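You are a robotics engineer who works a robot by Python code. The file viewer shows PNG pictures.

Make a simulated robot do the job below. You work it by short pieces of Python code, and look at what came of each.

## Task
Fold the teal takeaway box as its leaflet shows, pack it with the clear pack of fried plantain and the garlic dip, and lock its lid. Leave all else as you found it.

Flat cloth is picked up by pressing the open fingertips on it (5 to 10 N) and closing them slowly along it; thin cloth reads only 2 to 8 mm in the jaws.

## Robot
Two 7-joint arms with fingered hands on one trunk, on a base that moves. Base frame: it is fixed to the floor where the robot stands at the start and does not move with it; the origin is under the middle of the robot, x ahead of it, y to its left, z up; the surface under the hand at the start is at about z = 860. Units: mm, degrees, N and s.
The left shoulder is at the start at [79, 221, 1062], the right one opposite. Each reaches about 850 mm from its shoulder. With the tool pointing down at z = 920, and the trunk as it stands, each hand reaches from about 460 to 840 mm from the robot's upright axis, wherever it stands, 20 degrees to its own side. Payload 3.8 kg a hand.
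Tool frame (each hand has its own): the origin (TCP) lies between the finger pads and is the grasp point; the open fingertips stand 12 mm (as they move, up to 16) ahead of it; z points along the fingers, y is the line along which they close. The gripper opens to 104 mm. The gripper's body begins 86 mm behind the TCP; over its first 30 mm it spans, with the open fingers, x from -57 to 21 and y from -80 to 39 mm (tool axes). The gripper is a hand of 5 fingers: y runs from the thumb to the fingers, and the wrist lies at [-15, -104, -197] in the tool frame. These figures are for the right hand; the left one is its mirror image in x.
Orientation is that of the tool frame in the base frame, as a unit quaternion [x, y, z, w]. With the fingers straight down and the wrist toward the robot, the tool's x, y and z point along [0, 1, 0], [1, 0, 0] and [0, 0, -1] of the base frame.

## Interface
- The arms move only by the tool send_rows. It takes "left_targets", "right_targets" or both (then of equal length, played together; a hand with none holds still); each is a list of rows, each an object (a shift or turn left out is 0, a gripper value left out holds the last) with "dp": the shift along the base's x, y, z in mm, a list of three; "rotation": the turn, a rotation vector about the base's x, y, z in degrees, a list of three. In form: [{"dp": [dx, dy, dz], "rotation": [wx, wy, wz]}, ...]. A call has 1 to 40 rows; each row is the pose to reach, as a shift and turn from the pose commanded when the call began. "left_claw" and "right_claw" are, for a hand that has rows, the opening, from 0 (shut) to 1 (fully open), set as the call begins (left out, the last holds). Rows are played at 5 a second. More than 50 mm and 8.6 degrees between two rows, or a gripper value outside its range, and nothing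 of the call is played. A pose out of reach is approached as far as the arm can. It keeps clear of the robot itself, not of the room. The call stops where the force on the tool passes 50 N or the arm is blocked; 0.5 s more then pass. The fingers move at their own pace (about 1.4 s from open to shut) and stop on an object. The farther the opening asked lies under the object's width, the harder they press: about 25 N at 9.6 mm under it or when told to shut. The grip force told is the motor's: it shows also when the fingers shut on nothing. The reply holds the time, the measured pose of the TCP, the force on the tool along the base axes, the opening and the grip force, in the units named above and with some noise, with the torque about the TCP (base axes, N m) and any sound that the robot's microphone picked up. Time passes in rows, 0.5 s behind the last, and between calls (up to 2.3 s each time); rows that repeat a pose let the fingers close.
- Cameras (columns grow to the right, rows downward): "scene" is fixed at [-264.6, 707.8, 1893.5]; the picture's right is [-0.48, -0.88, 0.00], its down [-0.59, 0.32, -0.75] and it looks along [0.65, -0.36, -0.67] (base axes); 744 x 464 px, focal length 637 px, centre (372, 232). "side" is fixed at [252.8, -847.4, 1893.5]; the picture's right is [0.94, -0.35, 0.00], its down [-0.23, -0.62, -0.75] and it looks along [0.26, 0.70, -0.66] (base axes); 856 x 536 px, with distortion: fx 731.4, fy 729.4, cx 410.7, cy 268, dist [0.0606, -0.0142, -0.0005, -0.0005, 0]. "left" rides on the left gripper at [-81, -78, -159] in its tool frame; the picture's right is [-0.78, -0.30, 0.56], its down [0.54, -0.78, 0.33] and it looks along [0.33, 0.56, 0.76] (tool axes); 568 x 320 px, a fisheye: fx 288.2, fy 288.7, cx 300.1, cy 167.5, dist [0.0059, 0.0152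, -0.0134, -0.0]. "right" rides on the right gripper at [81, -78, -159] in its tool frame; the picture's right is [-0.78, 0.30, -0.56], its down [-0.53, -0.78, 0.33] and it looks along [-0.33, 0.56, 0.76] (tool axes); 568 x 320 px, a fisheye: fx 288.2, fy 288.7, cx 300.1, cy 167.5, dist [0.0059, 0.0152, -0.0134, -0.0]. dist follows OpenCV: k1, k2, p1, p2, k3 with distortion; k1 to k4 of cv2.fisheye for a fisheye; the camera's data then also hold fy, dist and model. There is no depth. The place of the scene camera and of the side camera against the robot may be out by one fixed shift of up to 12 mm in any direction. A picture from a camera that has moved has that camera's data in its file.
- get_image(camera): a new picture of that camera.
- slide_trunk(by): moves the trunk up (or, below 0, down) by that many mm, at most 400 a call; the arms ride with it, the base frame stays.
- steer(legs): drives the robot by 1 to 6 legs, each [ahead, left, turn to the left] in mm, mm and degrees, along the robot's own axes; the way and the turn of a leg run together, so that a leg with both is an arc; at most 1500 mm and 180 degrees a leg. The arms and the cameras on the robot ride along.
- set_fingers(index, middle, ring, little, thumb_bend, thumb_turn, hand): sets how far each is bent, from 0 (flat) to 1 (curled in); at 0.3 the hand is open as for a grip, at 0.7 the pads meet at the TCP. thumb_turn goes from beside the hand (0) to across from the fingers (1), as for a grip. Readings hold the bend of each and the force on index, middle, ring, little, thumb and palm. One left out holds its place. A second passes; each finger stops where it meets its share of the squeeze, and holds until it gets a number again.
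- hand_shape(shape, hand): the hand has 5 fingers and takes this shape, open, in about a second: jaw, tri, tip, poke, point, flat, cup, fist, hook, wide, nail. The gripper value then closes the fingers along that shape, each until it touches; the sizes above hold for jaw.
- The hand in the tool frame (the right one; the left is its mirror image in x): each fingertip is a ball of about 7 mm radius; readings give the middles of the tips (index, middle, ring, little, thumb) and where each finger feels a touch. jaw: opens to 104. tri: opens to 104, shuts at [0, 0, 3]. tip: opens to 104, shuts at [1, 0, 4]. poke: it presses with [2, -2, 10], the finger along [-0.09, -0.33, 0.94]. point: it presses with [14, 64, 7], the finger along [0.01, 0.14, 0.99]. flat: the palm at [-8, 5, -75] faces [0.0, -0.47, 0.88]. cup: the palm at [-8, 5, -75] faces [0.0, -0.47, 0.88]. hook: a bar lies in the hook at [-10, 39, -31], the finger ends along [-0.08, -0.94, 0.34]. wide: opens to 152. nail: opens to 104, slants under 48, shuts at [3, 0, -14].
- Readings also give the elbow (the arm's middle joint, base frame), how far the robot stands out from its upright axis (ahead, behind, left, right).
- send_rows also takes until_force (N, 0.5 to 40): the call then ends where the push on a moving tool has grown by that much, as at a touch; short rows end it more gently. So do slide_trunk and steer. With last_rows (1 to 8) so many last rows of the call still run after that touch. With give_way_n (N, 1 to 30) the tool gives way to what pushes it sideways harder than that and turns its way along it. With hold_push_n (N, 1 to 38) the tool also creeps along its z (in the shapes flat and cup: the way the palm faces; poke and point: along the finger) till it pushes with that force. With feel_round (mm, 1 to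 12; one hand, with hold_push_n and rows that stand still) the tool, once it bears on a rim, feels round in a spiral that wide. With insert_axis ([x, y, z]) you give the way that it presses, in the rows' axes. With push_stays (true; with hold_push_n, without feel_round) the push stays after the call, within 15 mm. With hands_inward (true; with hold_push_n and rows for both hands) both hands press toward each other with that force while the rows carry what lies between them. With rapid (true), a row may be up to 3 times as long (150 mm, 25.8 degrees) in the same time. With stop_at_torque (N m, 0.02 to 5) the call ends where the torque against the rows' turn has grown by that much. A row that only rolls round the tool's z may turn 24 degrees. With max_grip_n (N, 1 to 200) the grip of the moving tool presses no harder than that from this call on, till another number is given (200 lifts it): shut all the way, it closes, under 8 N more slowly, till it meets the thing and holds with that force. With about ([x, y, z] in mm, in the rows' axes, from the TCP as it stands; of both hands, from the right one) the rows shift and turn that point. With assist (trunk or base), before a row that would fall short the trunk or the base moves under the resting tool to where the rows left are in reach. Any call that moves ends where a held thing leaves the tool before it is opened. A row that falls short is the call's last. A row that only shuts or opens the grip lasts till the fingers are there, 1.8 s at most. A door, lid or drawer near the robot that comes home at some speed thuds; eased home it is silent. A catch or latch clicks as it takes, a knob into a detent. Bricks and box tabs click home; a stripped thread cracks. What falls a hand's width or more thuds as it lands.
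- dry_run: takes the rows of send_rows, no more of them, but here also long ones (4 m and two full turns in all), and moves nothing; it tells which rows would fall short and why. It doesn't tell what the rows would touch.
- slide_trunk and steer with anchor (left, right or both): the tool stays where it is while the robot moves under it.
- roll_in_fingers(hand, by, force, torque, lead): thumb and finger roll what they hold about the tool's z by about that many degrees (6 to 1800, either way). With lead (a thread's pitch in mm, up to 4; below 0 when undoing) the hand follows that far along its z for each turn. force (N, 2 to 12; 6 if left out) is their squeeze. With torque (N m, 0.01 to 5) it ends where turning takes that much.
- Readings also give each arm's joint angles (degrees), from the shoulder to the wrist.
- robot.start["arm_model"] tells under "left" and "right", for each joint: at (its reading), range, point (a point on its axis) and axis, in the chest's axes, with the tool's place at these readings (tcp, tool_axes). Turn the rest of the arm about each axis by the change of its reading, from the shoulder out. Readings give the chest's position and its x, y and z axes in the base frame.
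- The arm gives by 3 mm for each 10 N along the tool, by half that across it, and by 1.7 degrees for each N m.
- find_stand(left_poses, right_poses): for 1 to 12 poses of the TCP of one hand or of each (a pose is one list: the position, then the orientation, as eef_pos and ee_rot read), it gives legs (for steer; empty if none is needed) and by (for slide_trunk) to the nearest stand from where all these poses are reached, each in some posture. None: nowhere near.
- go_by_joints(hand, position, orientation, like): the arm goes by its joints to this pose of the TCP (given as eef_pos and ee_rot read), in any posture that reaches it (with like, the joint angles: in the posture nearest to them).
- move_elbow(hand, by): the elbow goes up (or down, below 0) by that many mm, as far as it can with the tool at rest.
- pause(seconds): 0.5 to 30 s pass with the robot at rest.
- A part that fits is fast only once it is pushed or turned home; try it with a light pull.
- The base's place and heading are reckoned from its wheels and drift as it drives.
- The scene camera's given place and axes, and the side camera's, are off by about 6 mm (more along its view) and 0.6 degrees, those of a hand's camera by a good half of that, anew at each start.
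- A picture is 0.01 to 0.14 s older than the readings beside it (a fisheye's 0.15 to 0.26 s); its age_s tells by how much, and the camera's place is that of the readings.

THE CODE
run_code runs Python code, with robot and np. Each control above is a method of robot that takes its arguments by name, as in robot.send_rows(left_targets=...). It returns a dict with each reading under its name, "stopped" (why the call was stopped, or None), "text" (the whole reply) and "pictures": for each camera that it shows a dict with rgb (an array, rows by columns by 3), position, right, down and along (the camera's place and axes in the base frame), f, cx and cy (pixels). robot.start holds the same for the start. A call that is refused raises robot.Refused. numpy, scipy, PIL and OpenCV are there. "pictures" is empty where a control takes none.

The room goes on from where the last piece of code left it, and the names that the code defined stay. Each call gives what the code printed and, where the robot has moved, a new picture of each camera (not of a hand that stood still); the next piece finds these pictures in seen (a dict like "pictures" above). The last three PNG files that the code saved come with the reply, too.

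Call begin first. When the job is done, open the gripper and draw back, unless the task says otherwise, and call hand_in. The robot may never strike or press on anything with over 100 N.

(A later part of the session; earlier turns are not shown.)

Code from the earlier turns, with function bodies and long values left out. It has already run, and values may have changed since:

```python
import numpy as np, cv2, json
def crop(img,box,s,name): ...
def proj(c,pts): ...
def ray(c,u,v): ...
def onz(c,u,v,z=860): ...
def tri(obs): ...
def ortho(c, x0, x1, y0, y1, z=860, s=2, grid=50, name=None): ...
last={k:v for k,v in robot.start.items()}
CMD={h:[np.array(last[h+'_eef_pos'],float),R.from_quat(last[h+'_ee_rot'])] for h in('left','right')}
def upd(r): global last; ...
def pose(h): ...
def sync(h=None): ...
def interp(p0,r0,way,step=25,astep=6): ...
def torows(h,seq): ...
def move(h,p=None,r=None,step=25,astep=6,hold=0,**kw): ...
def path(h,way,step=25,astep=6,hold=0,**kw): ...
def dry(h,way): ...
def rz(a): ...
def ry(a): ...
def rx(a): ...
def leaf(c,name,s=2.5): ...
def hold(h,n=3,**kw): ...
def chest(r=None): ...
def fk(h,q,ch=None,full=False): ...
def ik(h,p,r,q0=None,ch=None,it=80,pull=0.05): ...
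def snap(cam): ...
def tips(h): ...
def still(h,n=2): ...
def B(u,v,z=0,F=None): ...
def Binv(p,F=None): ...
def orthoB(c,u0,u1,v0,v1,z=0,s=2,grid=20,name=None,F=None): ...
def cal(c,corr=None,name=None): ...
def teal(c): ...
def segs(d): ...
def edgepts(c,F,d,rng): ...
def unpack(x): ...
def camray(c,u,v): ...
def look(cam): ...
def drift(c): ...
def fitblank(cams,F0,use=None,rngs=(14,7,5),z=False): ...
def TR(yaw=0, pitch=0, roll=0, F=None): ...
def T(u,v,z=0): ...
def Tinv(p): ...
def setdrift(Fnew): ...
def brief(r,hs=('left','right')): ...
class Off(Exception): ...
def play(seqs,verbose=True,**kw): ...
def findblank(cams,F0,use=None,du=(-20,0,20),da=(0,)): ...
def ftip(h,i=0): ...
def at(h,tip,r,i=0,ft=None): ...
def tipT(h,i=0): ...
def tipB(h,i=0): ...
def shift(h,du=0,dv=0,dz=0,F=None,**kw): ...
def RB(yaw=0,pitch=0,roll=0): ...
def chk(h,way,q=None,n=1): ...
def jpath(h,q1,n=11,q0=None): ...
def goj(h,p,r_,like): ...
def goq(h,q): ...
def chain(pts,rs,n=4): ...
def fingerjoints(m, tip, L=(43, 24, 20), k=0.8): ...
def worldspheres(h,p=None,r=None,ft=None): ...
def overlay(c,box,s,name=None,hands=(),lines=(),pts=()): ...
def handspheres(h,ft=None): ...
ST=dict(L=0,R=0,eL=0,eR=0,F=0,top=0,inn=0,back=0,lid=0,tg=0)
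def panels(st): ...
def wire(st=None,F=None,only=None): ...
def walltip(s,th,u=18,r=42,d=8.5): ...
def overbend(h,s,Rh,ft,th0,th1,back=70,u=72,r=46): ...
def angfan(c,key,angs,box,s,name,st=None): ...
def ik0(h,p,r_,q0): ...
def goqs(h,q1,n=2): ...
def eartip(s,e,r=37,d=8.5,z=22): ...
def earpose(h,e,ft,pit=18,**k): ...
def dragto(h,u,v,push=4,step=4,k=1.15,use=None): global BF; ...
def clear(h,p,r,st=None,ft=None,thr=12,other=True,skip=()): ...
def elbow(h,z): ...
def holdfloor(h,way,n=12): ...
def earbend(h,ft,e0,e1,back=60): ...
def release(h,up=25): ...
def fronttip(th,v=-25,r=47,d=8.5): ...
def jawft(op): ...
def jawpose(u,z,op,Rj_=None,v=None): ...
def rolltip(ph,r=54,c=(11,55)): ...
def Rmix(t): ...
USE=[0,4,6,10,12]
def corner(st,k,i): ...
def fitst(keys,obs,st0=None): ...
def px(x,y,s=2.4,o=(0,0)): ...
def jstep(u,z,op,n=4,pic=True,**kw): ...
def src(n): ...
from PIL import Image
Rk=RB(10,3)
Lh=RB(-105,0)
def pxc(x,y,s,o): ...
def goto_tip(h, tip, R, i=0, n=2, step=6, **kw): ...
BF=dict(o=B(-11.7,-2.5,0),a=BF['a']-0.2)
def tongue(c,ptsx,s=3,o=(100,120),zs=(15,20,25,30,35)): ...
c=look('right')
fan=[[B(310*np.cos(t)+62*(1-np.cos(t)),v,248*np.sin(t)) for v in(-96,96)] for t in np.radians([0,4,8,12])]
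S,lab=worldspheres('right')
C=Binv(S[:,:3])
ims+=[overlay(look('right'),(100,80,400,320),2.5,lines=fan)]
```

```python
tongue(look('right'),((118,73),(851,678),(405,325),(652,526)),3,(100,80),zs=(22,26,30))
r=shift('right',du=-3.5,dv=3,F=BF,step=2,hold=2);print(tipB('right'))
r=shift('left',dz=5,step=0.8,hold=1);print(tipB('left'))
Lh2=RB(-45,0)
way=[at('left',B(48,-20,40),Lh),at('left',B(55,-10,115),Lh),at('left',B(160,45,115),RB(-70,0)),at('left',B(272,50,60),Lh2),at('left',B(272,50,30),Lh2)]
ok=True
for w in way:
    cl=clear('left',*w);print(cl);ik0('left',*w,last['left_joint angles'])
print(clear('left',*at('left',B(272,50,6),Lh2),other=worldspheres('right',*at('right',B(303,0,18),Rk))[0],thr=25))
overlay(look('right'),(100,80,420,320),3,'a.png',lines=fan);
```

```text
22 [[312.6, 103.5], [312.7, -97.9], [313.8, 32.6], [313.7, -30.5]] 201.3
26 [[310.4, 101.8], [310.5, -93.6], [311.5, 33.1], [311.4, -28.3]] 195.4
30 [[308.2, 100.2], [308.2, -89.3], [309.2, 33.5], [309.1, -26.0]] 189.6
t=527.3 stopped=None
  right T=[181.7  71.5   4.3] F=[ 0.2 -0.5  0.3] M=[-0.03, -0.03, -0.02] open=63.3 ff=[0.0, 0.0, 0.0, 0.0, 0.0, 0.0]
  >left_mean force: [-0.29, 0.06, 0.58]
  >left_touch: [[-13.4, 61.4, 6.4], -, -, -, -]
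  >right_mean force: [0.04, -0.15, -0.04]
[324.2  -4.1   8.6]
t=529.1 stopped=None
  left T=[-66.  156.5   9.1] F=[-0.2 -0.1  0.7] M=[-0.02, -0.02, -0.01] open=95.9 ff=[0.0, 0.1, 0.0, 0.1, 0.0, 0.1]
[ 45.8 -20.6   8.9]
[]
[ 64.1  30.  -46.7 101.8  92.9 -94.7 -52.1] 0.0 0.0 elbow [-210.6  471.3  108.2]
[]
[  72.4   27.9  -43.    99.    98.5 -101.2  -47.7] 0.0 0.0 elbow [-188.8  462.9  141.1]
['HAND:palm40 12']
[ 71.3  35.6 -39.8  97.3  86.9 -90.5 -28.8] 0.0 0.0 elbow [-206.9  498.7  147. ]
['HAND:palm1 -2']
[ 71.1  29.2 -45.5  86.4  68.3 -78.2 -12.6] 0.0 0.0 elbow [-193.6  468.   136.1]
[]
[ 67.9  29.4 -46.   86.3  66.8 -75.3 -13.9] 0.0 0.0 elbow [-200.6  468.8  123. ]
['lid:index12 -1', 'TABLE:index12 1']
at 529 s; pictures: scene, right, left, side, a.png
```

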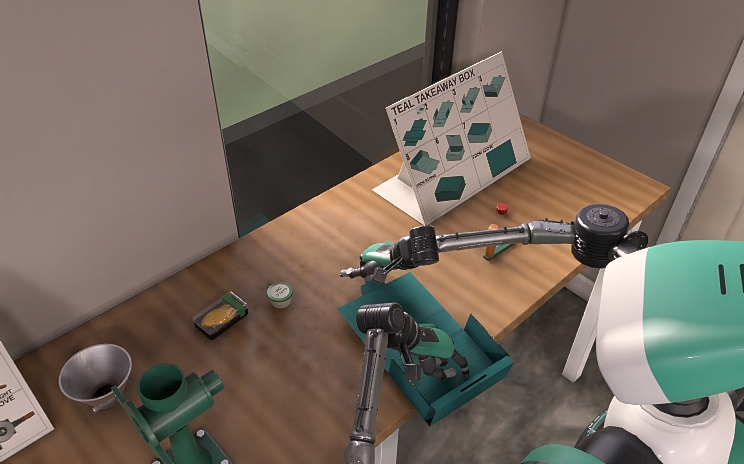

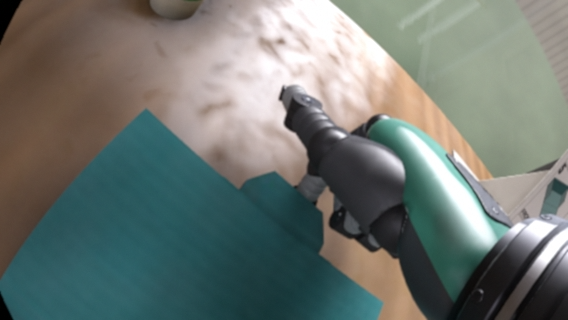

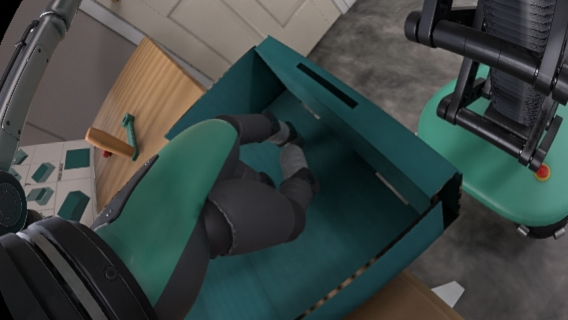

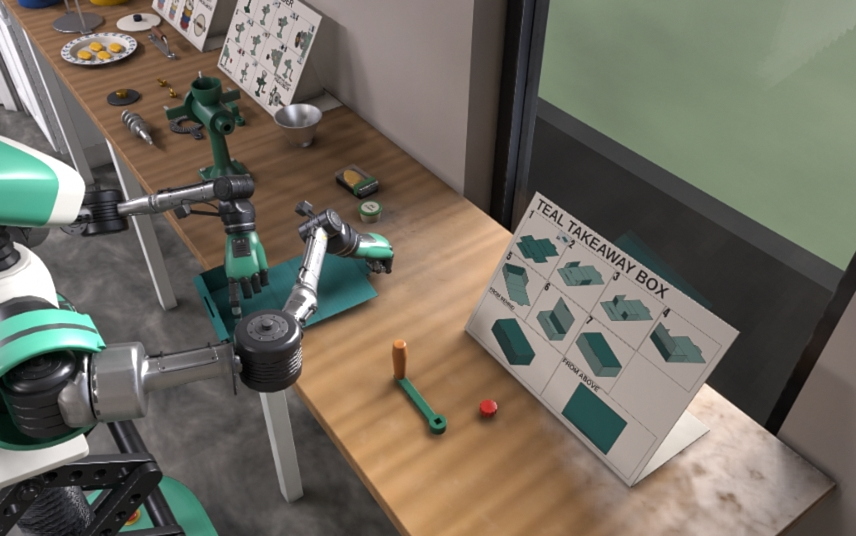

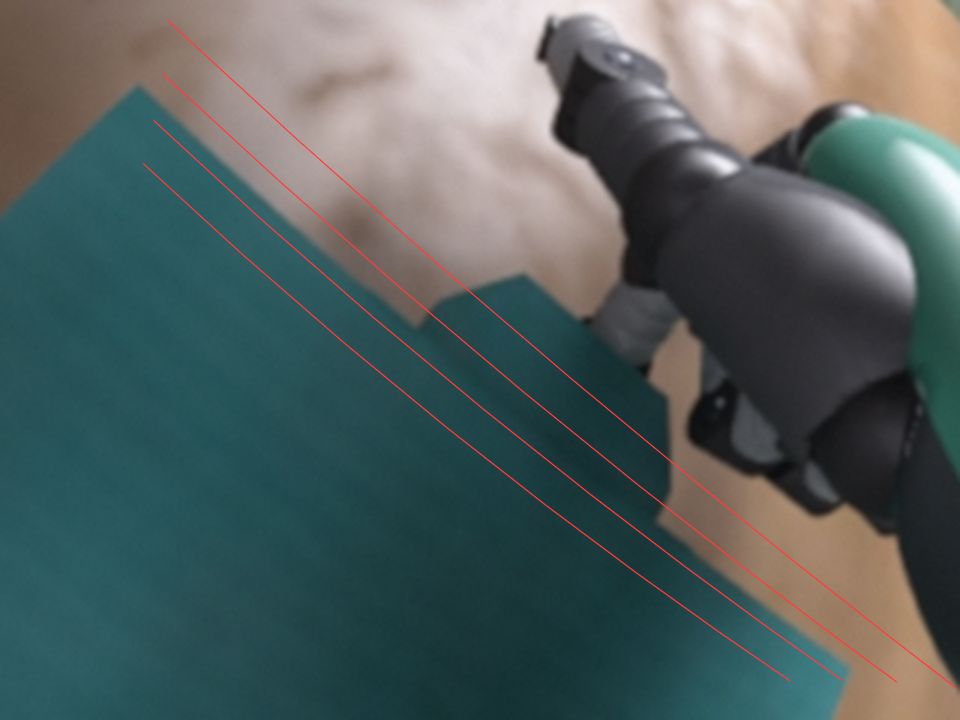

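```python
def safe(h,way,st=None,skip=(),thr=8,other=True,ft=None,start=None):
    seq=interp(*(start or CMD[h]),way,10,4);worst={}
    for i,(p,r_) in enumerate(seq):
        for s in clear(h,p,r_,st=st,ft=ft,thr=thr,other=other,skip=skip):
            k,rest=s.split(':');l,dv=rest.split(' ');dv=float(dv)
            if k not in worst or dv<worst[k][0]: worst[k]=(dv,l,'%d/%d'%(i,len(seq)))
    return worst
print(set(handspheres('right')[1]))
ST.update(back=3,lid=1)
Lh2=RB(-45,0)
way=[at('left',B(48,-20,40),Lh),at('left',B(55,-10,110),Lh),at('left',B(110,100,110),RB(-70,0)),at('left',B(215,110,70),Lh2),at('left',B(262,70,36),Lh2)]
print(safe('left',way,thr=25))
for w in way: ik0('left',*w,last['left_joint angles'])
for pos in ((262,70),(265,55),(250,60)):
  for z in (30,6): print(pos,z,clear('left',*at('left',B(*pos,z),Lh2),thr=30), clear('left',*at('left',B(*pos,z),Lh2),other=worldspheres('right',*at('right',B(300,0,18),Rk))[0],thr=30))
```

```text
{np.str_('cam'), np.str_('thumb'), np.str_('wrist'), np.str_('ring'), np.str_('index'), np.str_('little'), np.str_('middle'), np.str_('palm')}
{'floor': (9.0, 'index12', '0/41'), 'top': (23.0, 'index8', '2/41'), 'inn': (22.0, 'index12', '0/41'), 'TABLE': (20.0, 'index12', '0/41'), 'HAND': (25.0, 'palm0', '38/41'), 'lid': (21.0, 'index12', '40/41')}
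[ 64.1  30.  -46.7 101.8  92.9 -94.7 -52.1] 0.0 0.0 elbow [-210.6  471.3  108.2]
[  71.8   28.1  -43.2   99.1   98.2 -100.8  -48.1] 0.0 0.0 elbow [-190.3  463.9  138.8]
[ 63.3  48.4 -33.  107.6  93.7 -90.4 -30.8] 0.0 0.0 elbow [-256.   551.5  143.6]
[ 64.2  42.9 -39.  100.2  74.8 -80.2 -12.8] 0.0 0.0 elbow [-238.7  529.1  132.8]
[ 67.   32.7 -44.4  88.9  68.7 -76.3 -14.6] 0.0 0.0 elbow [-209.2  484.4  123.9]
(262, 70) 30 ['lid:index12 15', 'TABLE:index12 25', 'HAND:palm1 29'] ['lid:index12 15', 'TABLE:index12 25']
(262, 70) 6 ['lid:index12 -5', 'TABLE:index12 1'] ['lid:index12 -5', 'TABLE:index12 1']
(265, 55) 30 ['lid:index12 15', 'TABLE:index12 25', 'HAND:palm2 19'] ['lid:index12 15', 'TABLE:index12 25', 'HAND:palm3 26']
(265, 55) 6 ['lid:index11 -5', 'TABLE:index12 1'] ['lid:index11 -5', 'TABLE:index12 1']
(250, 60) 30 ['lid:index12 16', 'TABLE:index12 25', 'HAND:palm1 22'] ['lid:index12 16', 'TABLE:index12 25', 'HAND:palm3 28']
(250, 60) 6 ['back:thumb8 27', 'lid:index12 -6', 'TABLE:index12 1'] ['back:thumb8 27', 'lid:index12 -6', 'TABLE:index12 1']
at 529 s; pictures: none, as the robot has not moved
```

```python
for yw in (-45,-60,-75):
  for z in (30,6): print(yw,z,clear('left',*at('left',B(254,38,z),RB(yw,8)),thr=30), clear('left',*at('left',B(254,38,z),RB(yw,8)),other=worldspheres('right',*at('right',B(300,0,18),Rk))[0],thr=30))
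Lh2=RB(-60,8)
way=[at('left',B(48,-20,40),Lh),at('left',B(55,-10,110),Lh),at('left',B(110,100,110),RB(-70,0)),at('left',B(215,100,70),Lh2),at('left',B(250,60,34),Lh2),at('left',B(254,38,28),Lh2)]
s=safe('left',way,thr=25);print(s)
assert s.get('HAND',(99,))[0]>8
ik0('left',*way[-1],last['left_joint angles'])
r=path('left',way,step=18,hold=2);print(tipB('left'))
overlay(look('left'),(130,0,450,240),3,'a.png');
```

```text
-45 30 ['lid:index12 15', 'TABLE:index12 25', 'HAND:palm1 23'] ['lid:index12 15', 'TABLE:index12 25', 'HAND:palm3 27']
-45 6 ['back:thumb8 21', 'lid:index12 -5', 'TABLE:index12 1'] ['back:thumb8 21', 'lid:index12 -5', 'TABLE:index12 1']
-60 30 ['lid:index12 15', 'TABLE:index12 25', 'HAND:palm1 26'] ['lid:index12 15', 'TABLE:index12 25', 'HAND:index5 29']
-60 6 ['back:thumb8 29', 'lid:index12 -5', 'TABLE:index12 1'] ['back:thumb8 29', 'lid:index12 -5', 'TABLE:index12 1']
-75 30 ['lid:index12 15', 'TABLE:index12 25'] ['lid:index12 15', 'TABLE:index12 25', 'HAND:index4 27']
-75 6 ['lid:index12 -5', 'TABLE:index12 1'] ['lid:index12 -5', 'TABLE:index12 1']
{'floor': (9.0, 'index12', '0/45'), 'top': (23.0, 'index8', '2/45'), 'inn': (22.0, 'index12', '0/45'), 'TABLE': (20.0, 'index12', '0/45'), 'lid': (13.0, 'index12', '44/45')}
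[ 63.7  29.2 -41.3  82.5  78.6 -72.6 -35.9] 0.0 0.0 elbow [-209.9  469.3  107.4]
t=534.6 stopped=None
  left T=[101.7 191.2  20.5] F=[0.2 0.3 0.8] M=[-0.01, -0.03, 0.0] open=95.9 ff=[0.1, 0.1, 0.0, 0.0, 0.0, 0.0]
  >left_mean force: [0.05, 0.18, 0.04]
  >right_mean force: [0.01, -0.43, 0.17]
[254.3  36.9  29.2]
at 535 s; pictures: scene, left, side, a.png
```

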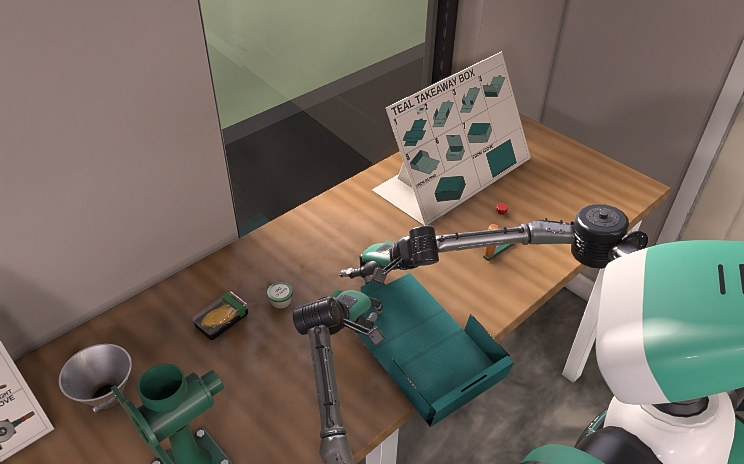

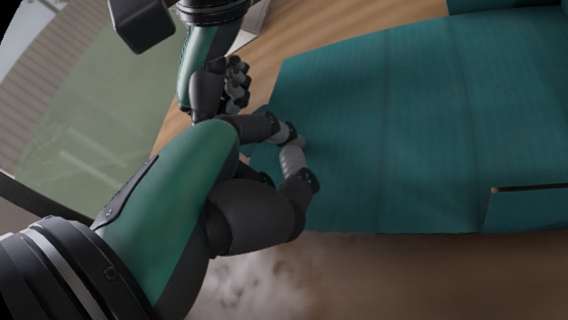

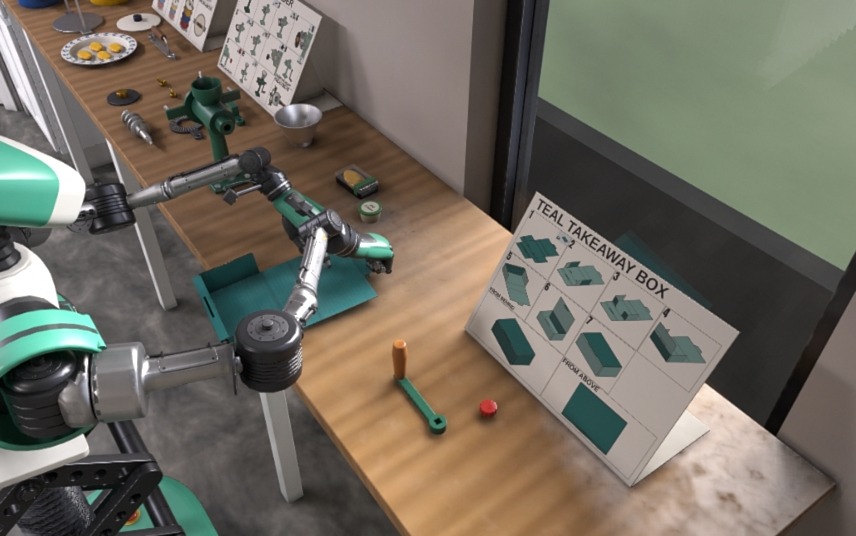

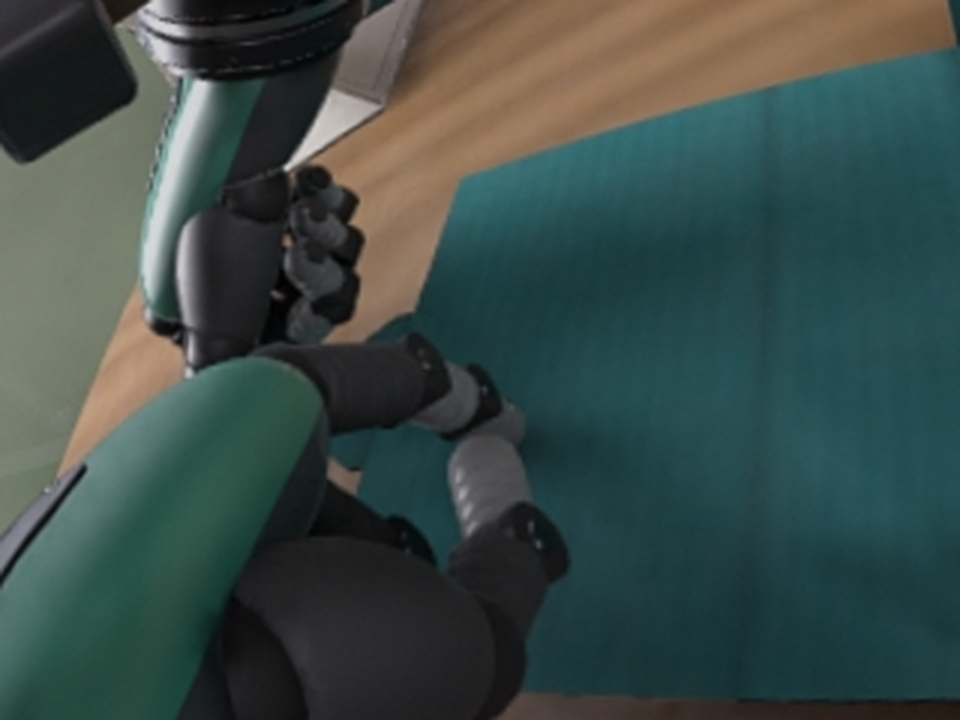

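```python
r=shift('left',dz=-21,step=2,hold=1);print(tipB('left'),tipB('right'))
r=hold('left',8,hold_push_n=10,push_stays=True);print(tipB('left'),tipB('right'))
overlay(look('right'),(100,80,420,320),3,'a.png',lines=wire(dict(ST,back=0,lid=0,tg=55),only=['lid','tg']));
```

```text
t=537.5 stopped=None
  left T=[101.3 191.7  -0.5] F=[-0.7  0.8  1.9] M=[-0.15, -0.1, 0.0] open=0.0 ff=[2.7, 0.0, 0.0, 0.1, 0.0, 0.0]
  >left_touch: [[-14.6, 62.6, 4.5], -, -, -, -]
  >right_touch: [[4.9, -0.6, -12.6], -, -, -, -]
[253.2  36.4   8.7] [328.2  -3.8   8. ]
t=539.6 stopped=None
  left T=[101.7 188.4  -4.5] F=[-0.9  2.   7.8] M=[-0.55, -0.2, -0.04] open=96.2 ff=[8.8, 0.1, 0.0, 0.1, 0.0, 0.0]
  >left_mean force: [-1.48, 1.05, 6.35]
  >left_still pressing with: 10
  >left_touch: [[-13.7, 62.1, 4.1], -, -, -, -]
  >right_mean force: [0.76, 0.08, -0.91]
  >right_touch: [[5.6, -10.1, -9.8], -, -, -, -]
[254.2  33.3   5.6] [324.8  -5.4   9. ]
at 540 s; pictures: scene, left, side, a.png
```

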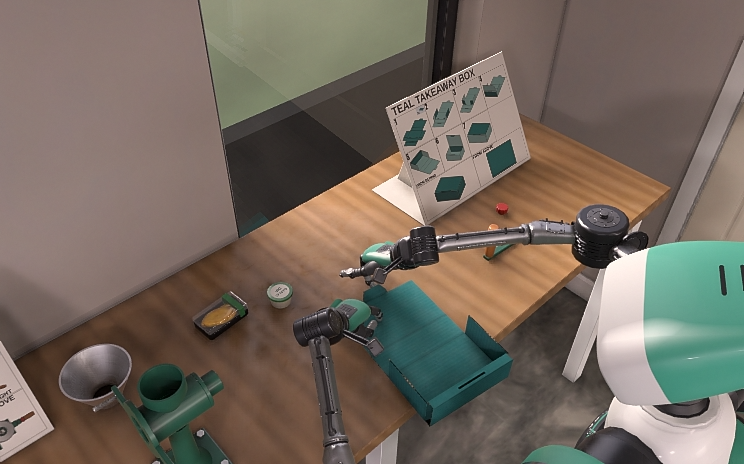

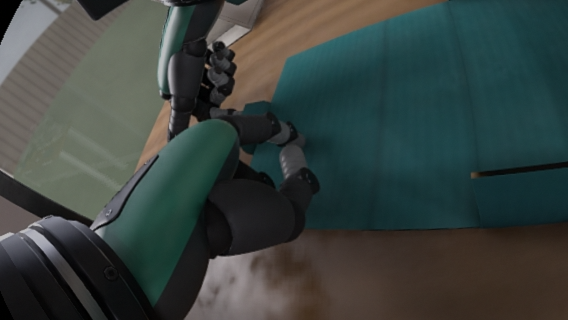

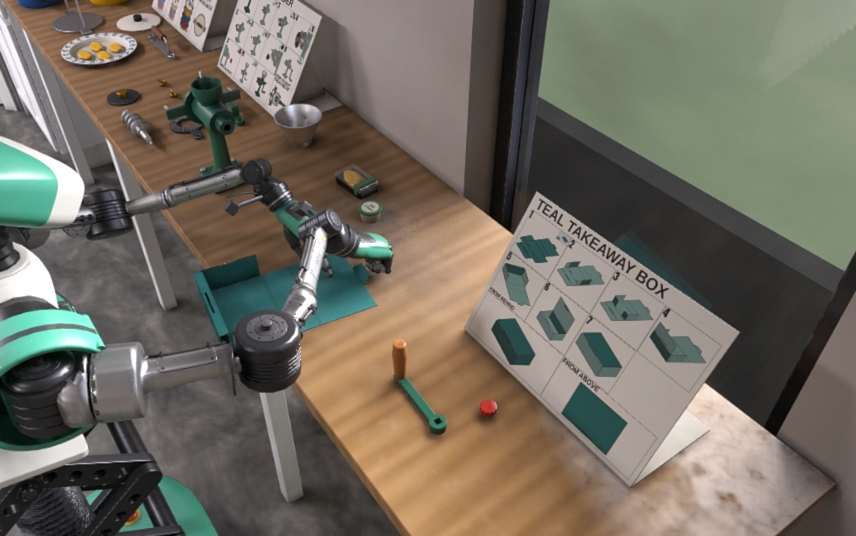

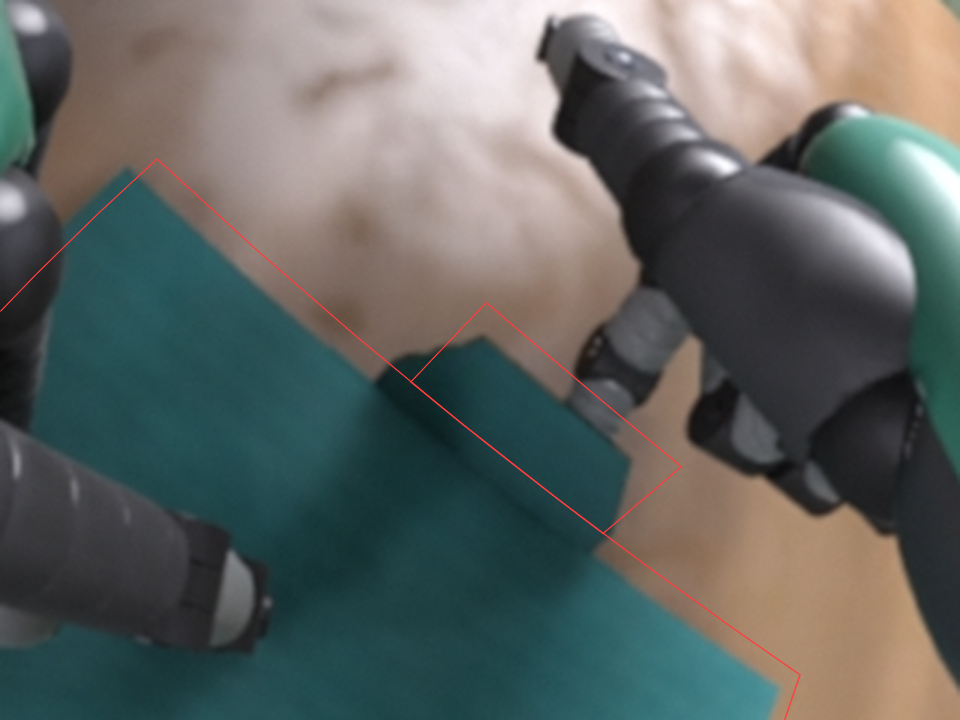

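```python
Ff=findblank([look('scene'),look('side')],BF,use=USE,du=(0,))
c=look('right')
P=np.array([onz(c,*pxc(x,y,3,(100,80)),z=BF['o'][2]) for x,y in((129,168),(778,687),(374,382),(594,551))]);print(Binv(P))
BF=Ff
print(Binv(P),tipB('right'))
```

```text
fit [240.  215.7 861.7] 5.66 [(36, 0.32), (39, 0.15)]
  in T: [-146.4  134.5    0. ] -8.78
[[304.3  98.6   0. ]
 [303.7 -90.2   0. ]
 [304.7  33.1   0. ]
 [305.2 -26.9   0. ]]
[[306.6  95.5   0. ]
 [305.7 -93.4   0. ]
 [306.9  30.    0. ]
 [307.3 -30.1   0. ]] [327.   -8.6   9. ]
at 540 s; pictures: none, as the robot has not moved
```

```python
UC=307.
FK=ftip('right').copy();print(FK)
FK=np.array([5.5,-5.6,-5.0])
def tgpos(t,s=17.,off=8.5):
    t=np.radians(t);return (UC+s*np.cos(t)+off*np.sin(t), s*np.sin(t)-off*np.cos(t))
def tgway(ts,v=-5): return [at('right',B(tgpos(t)[0],v,tgpos(t)[1]-1),Rk,ft=FK) for t in ts]
def tgfan(angs,uc=None):
    uc=uc or UC
    return [[B(uc+24.5*np.cos(t),v,24.5*np.sin(t)) for v in(-20,20)] for t in np.radians(angs)]
print(Binv(CMD['right'][0]+CMD['right'][1].apply(FK)))
r=path('right',tgway([62,70,80,90,100,108]),step=2.5,hold=3);print(tipB('right'),tipB('left'))
overlay(look('right'),(180,150,380,300),5,'a.png',lines=tgfan([80,90,100,110,120,130]));
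```

```text
[ 4.9 -5.7 -5.5]
[328.4  -6.5   6. ]
t=543.7 stopped=None
  right T=[163.   74.8  16.5] F=[ 0.1 -0.2  0. ] M=[-0.03, -0.01, -0.02] open=62.7 ff=[0.6, 0.0, 0.1, 0.0, 0.0, 0.0]
  >left_mean force: [-1.97, 1.67, 9.37]
  >left_still pressing with: 10
  >left_touch: [[-13.7, 62.2, 4.3], -, -, -, -]
  >right_mean force: [0.51, 0.11, 0.3]
  >right_touch: [[6.6, -9.1, -3.6], -, -, -, -]
[309.   -8.1  20.5] [255.8  30.2   5.6]
at 544 s; pictures: scene, right, side, a.png
```

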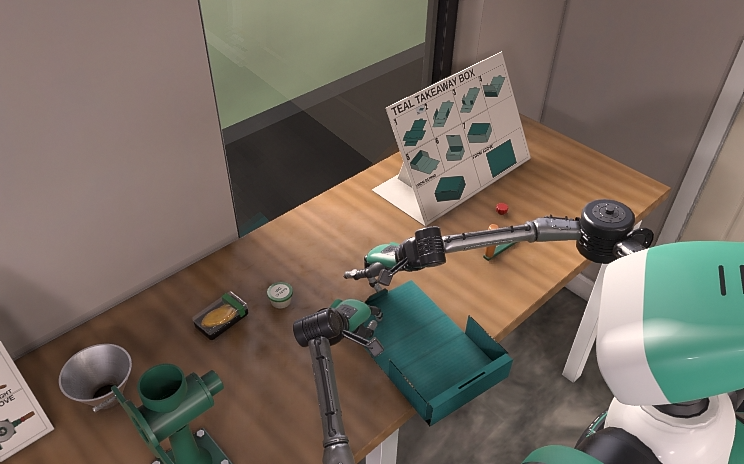

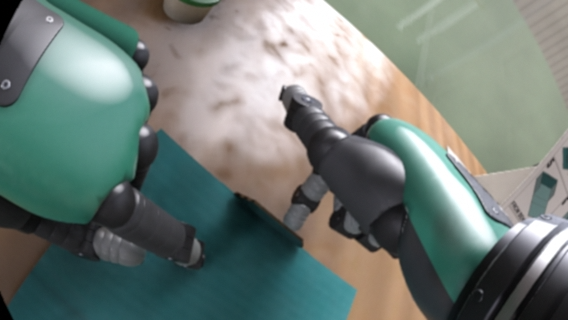

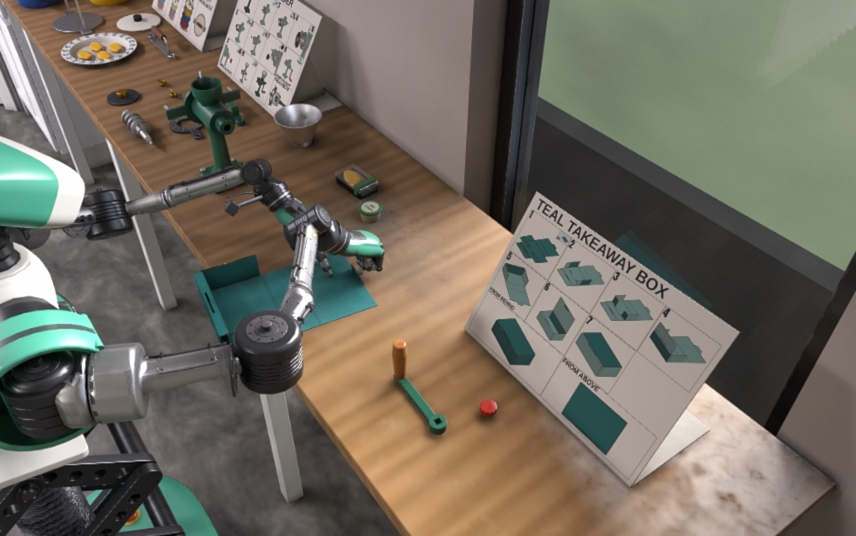

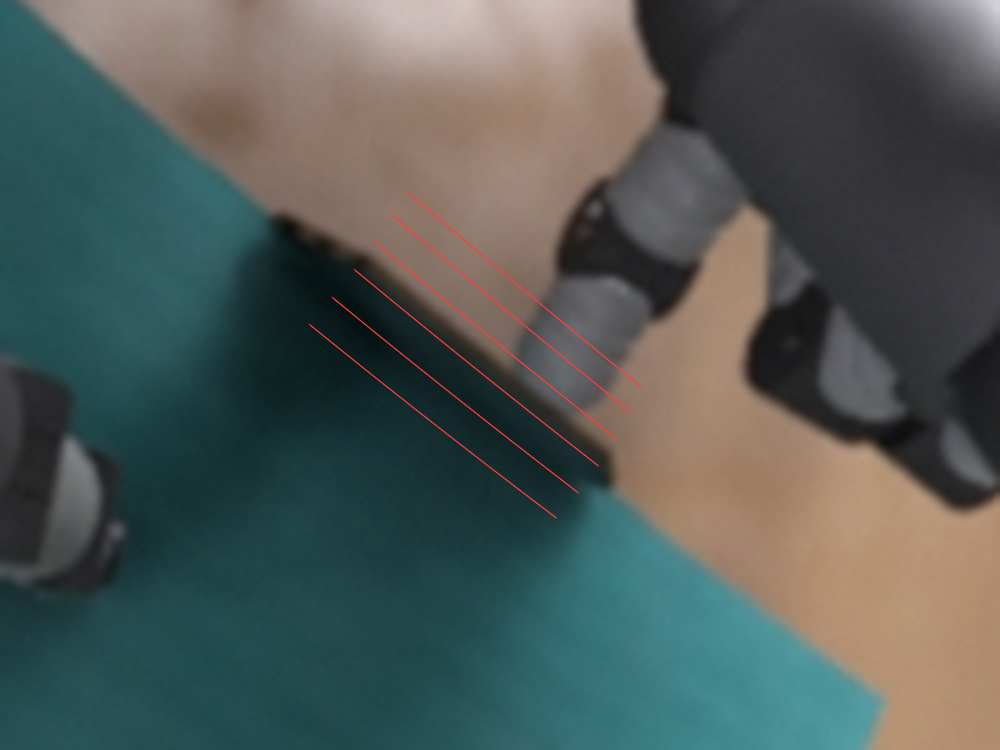

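```python
def tgway(ts,v=-5): return [at('right',B(tgpos(t)[0],v,tgpos(t)[1]-2.5),Rk,ft=FK) for t in ts]
r=path('right',tgway([115,122]),step=2,hold=3);print(tipB('right'))
ims=[overlay(look('right'),(200,160,350,290),5,lines=tgfan([80,90,100,110,120,130]))]
r=path('right',tgway([105,90])+[at('right',B(324,-5,14),Rk,ft=FK)],step=2.5,hold=5);print(tipB('right'))
ims+=[overlay(look('right'),(200,160,350,290),5,lines=tgfan([70,80,90,100,110]))]
Image.fromarray(np.hstack(ims)).save('a.png')
```

```text
t=545.7 stopped=None
  right T=[159.7  77.1  14. ] F=[2.5 0.6 0.7] M=[0.02, 0.02, 0.02] open=64.2 ff=[1.6, 0.1, 0.0, 0.1, 0.1, 0.1]
  >left_mean force: [-1.16, 1.24, 9.81]
  >left_still pressing with: 10
  >left_touch: [[-13.5, 62.1, 3.3], -, -, -, -]
  >right_mean force: [0.86, 0.42, 0.83]
  >right_touch: [[8.4, -10.8, 1.7], -, -, -, -]
[302.7  -5.5  19.5]
t=548.9 stopped=None
  right T=[176.1  75.   12. ] F=[ 0.1 -1.2 -0.2] M=[0.0, -0.01, -0.03] open=63.4 ff=[0.0, 0.1, 0.0, 0.0, 0.0, 0.1]
  >left_mean force: [-0.79, 1.33, 9.9]
  >left_still pressing with: 10
  >left_touch: [[-14.6, 62.7, 4.2], -, -, -, -]
  >right_mean force: [-0.17, -0.02, -0.11]
[320.1  -5.8  16.5]
at 549 s; pictures: scene, right, side, a.png
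```

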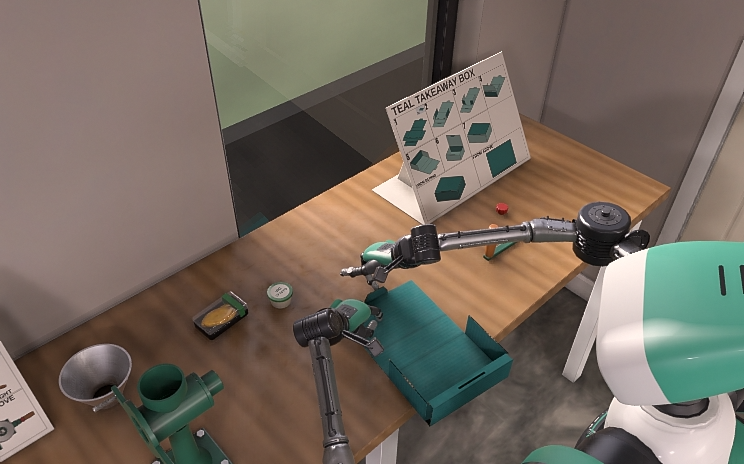

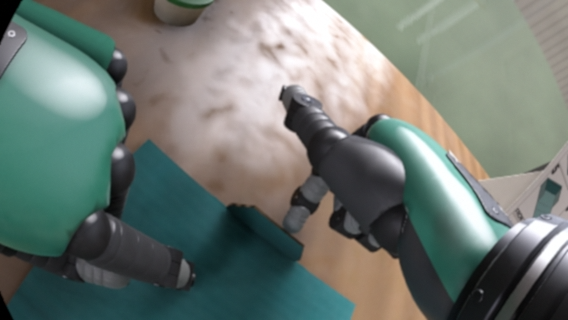

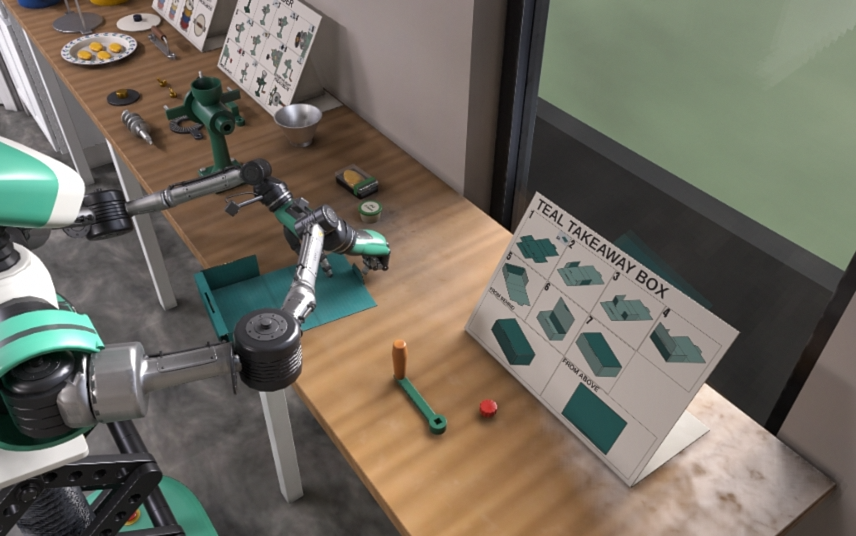

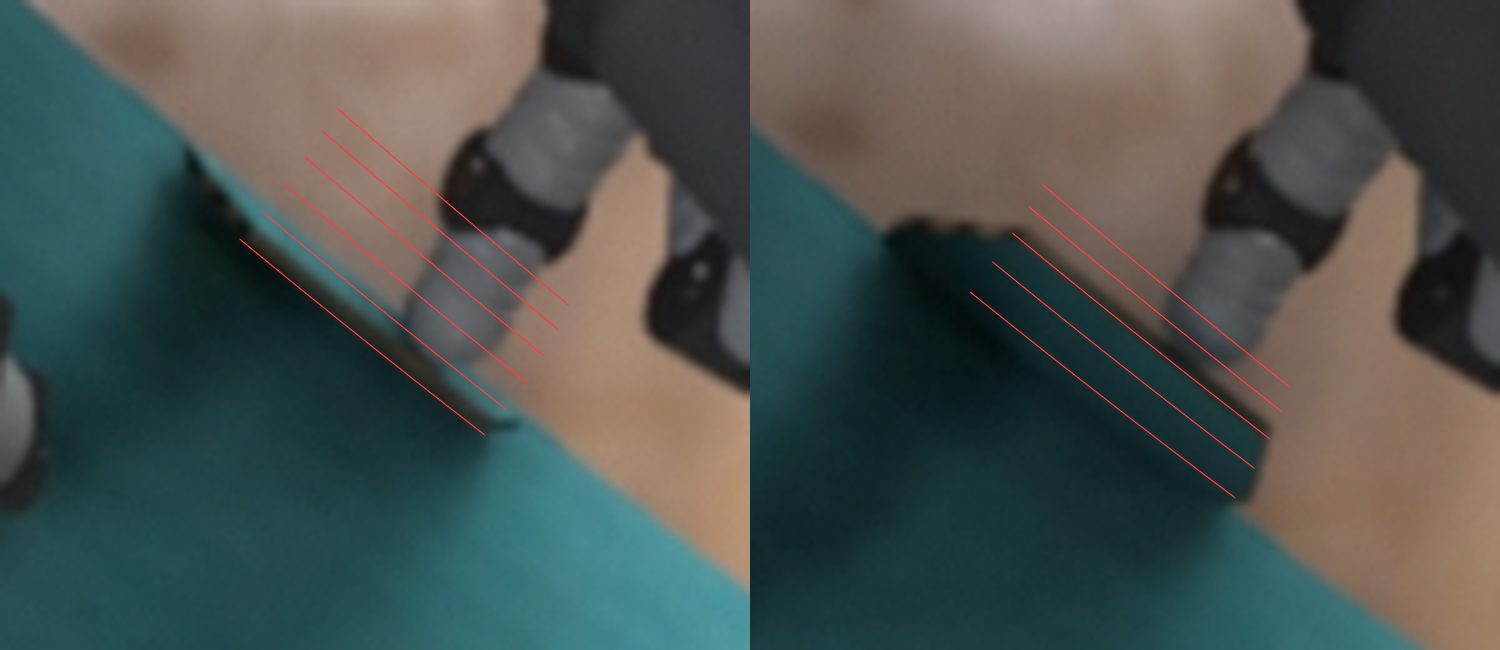

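```python
r=move('right',*at('right',B(345,-30,14),Rk,ft=FK),step=10,hold=3)
overlay(look('right'),(130,160,330,320),5,'a.png',lines=tgfan([70,80,90,100,110]));
ST.update(back=0,lid=0,tg=90)
def minclear(h,p,r_,sts,skip=(),ft=None,other=False):
    m=(99,'')
    for st in sts:
        for s in clear(h,p,r_,st=st,thr=40,other=other,skip=skip,ft=ft):
            dv=float(s.split(' ')[1])
            if dv<m[0]:m=(dv,s)
    return m
sts=[dict(ST,back=92,lid=30),dict(ST,back=80,lid=22)]
res=[]
for u in (40,55,70,85):
  for v in (30,50,70):
    for yaw in (0,-20,-40,-60,-80):
      for pitch in (-10,0,10,20):
        for roll in (-15,0,15):
            p,r_=at('left',B(u,v,6),RB(yaw,pitch,roll))
            m=minclear('left',p,r_,sts,skip=('floor','TABLE'))
            res.append((m[0],u,v,yaw,pitch,roll,m[1]))
for u in (40,55,70,85):
    print(sorted([x for x in res if x[1]==u],reverse=True)[:4])
```

```text
t=551.3 stopped=None
  right T=[195.   46.4  10.9] F=[ 0.4  0.1 -0.2] M=[-0.02, 0.01, -0.02] open=63.4 ff=[0.0, 0.0, 0.0, 0.0, 0.1, 0.0]
  >left_mean force: [-1.17, 0.98, 9.8]
  >left_still pressing with: 10
  >left_touch: [[-14.0, 62.1, 5.5], -, -, -, -]
  >right_mean force: [-0.09, 0.15, 0.03]
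[(-3.0, 40, 70, -80, 0, 0, 'L:thumb12 -3'), (-5.0, 40, 70, -60, 0, -15, 'L:index2 -5'), (-5.0, 40, 70, -80, 0, 15, 'L:thumb12 -5'), (-5.0, 40, 70, -80, 0, -15, 'L:index2 -5')]
[(-3.0, 55, 70, -80, 0, 0, 'L:thumb12 -3'), (-5.0, 55, 70, -60, 0, -15, 'L:index2 -5'), (-5.0, 55, 70, -80, 0, 15, 'L:thumb12 -5'), (-5.0, 55, 70, -80, 0, -15, 'L:index2 -5')]
[(-3.0, 70, 70, -80, 0, 0, 'L:thumb12 -3'), (-5.0, 70, 70, -60, 0, -15, 'L:index2 -5'), (-5.0, 70, 70, -80, 0, 15, 'L:thumb12 -5'), (-5.0, 70, 70, -80, 0, -15, 'L:index2 -5')]
[(-2.0, 85, 30, 0, -10, 0, 'top:thumb6 -2'), (-3.0, 85, 70, 0, -10, -15, 'L:middle4 -3'), (-3.0, 85, 70, -80, 0, 0, 'L:thumb12 -3'), (-3.0, 85, 50, 0, -10, 15, 'top:thumb6 -3')]
at 551 s; pictures: scene, right, side, a.png
```

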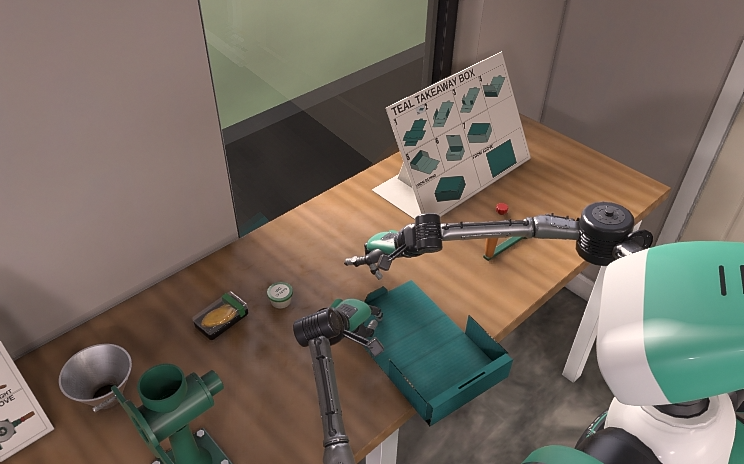

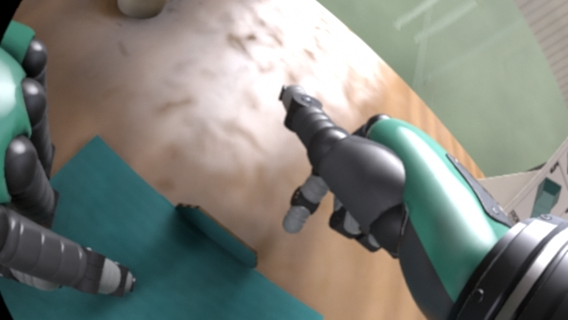

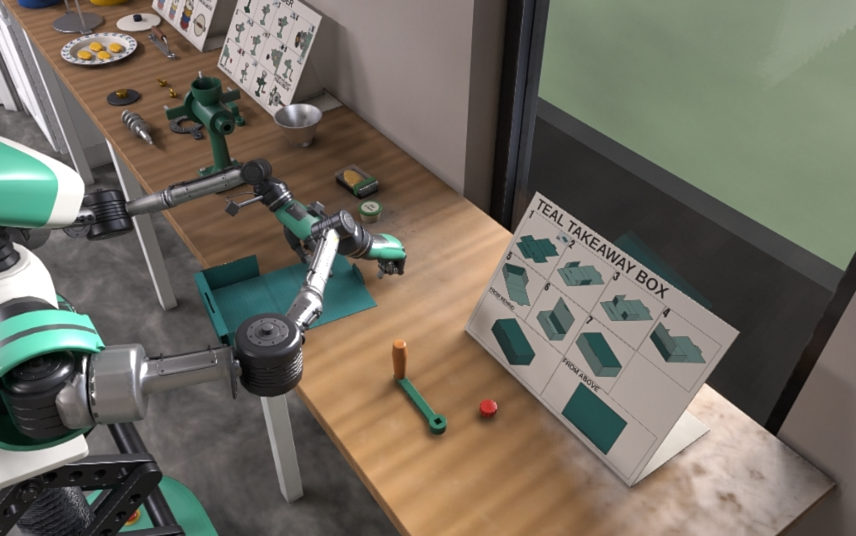

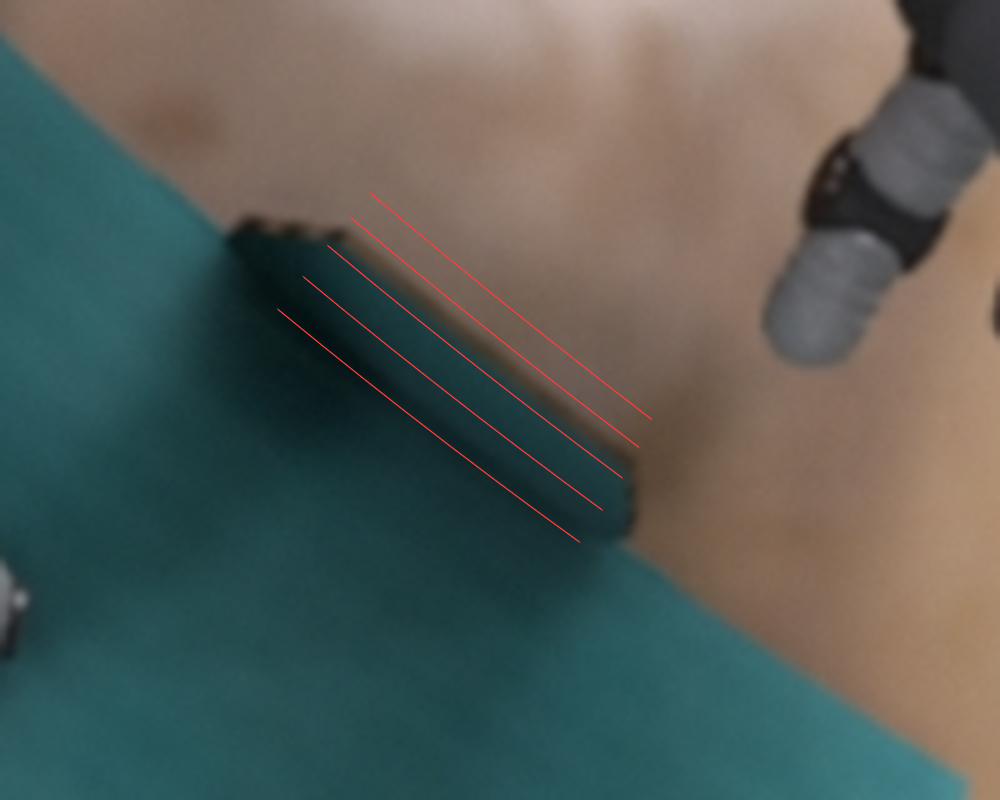

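```python
def tgway(ts,v=-4): return [at('right',B(tgpos(t,16)[0],v,tgpos(t,16)[1]-2.5),Rk,ft=FK) for t in ts]
r=path('right',[at('right',B(326,-4,13),Rk,ft=FK)],step=8,verbose=False)
r=path('right',tgway([90,100,110,120,129]),step=2,hold=4);print(tipB('right'))
ims=[overlay(look('right'),(200,160,350,290),5,lines=tgfan([110,120,130,140,150]))]
r=path('right',tgway([115,100,88])+[at('right',B(324,-5,14),Rk,ft=FK)],step=2.5,verbose=False)
r=move('right',*at('right',B(345,-30,14),Rk,ft=FK),step=10,hold=5)
ims+=[overlay(look('right'),(150,175,300,305),5,lines=tgfan([70,80,90,100,110]))]
Image.fromarray(np.hstack(ims)).save('a.png')
```

```text
t=556.9 stopped=None
  right T=[156.6  79.   14.3] F=[1.3 0.1 1.5] M=[0.01, -0.03, 0.0] open=62.0 ff=[1.5, 0.0, 0.0, 0.1, 0.0, 0.0]
  >left_mean force: [-0.99, 1.36, 9.83]
  >left_still pressing with: 10
  >left_touch: [[-13.5, 61.9, 4.5], -, -, -, -]
  >right_mean force: [0.81, 0.14, 1.2]
  >right_touch: [[10.6, -5.4, 4.4], -, -, -, -]
[304.2  -3.4  17.1]
t=561.6 stopped=None
  right T=[194.3  47.   13.5] F=[ 0.5 -0.3  0.4] M=[0.0, 0.02, -0.02] open=63.3 ff=[0.0, 0.1, 0.1, 0.1, 0.1, 0.0]
  >left_mean force: [-0.58, 0.9, 9.5]
  >left_still pressing with: 10
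  >left_touch: [[-14.1, 62.4, 4.0], -, -, -, -]
  >right_mean force: [0.03, 0.06, 0.07]
at 562 s; pictures: scene, side, a.png
```

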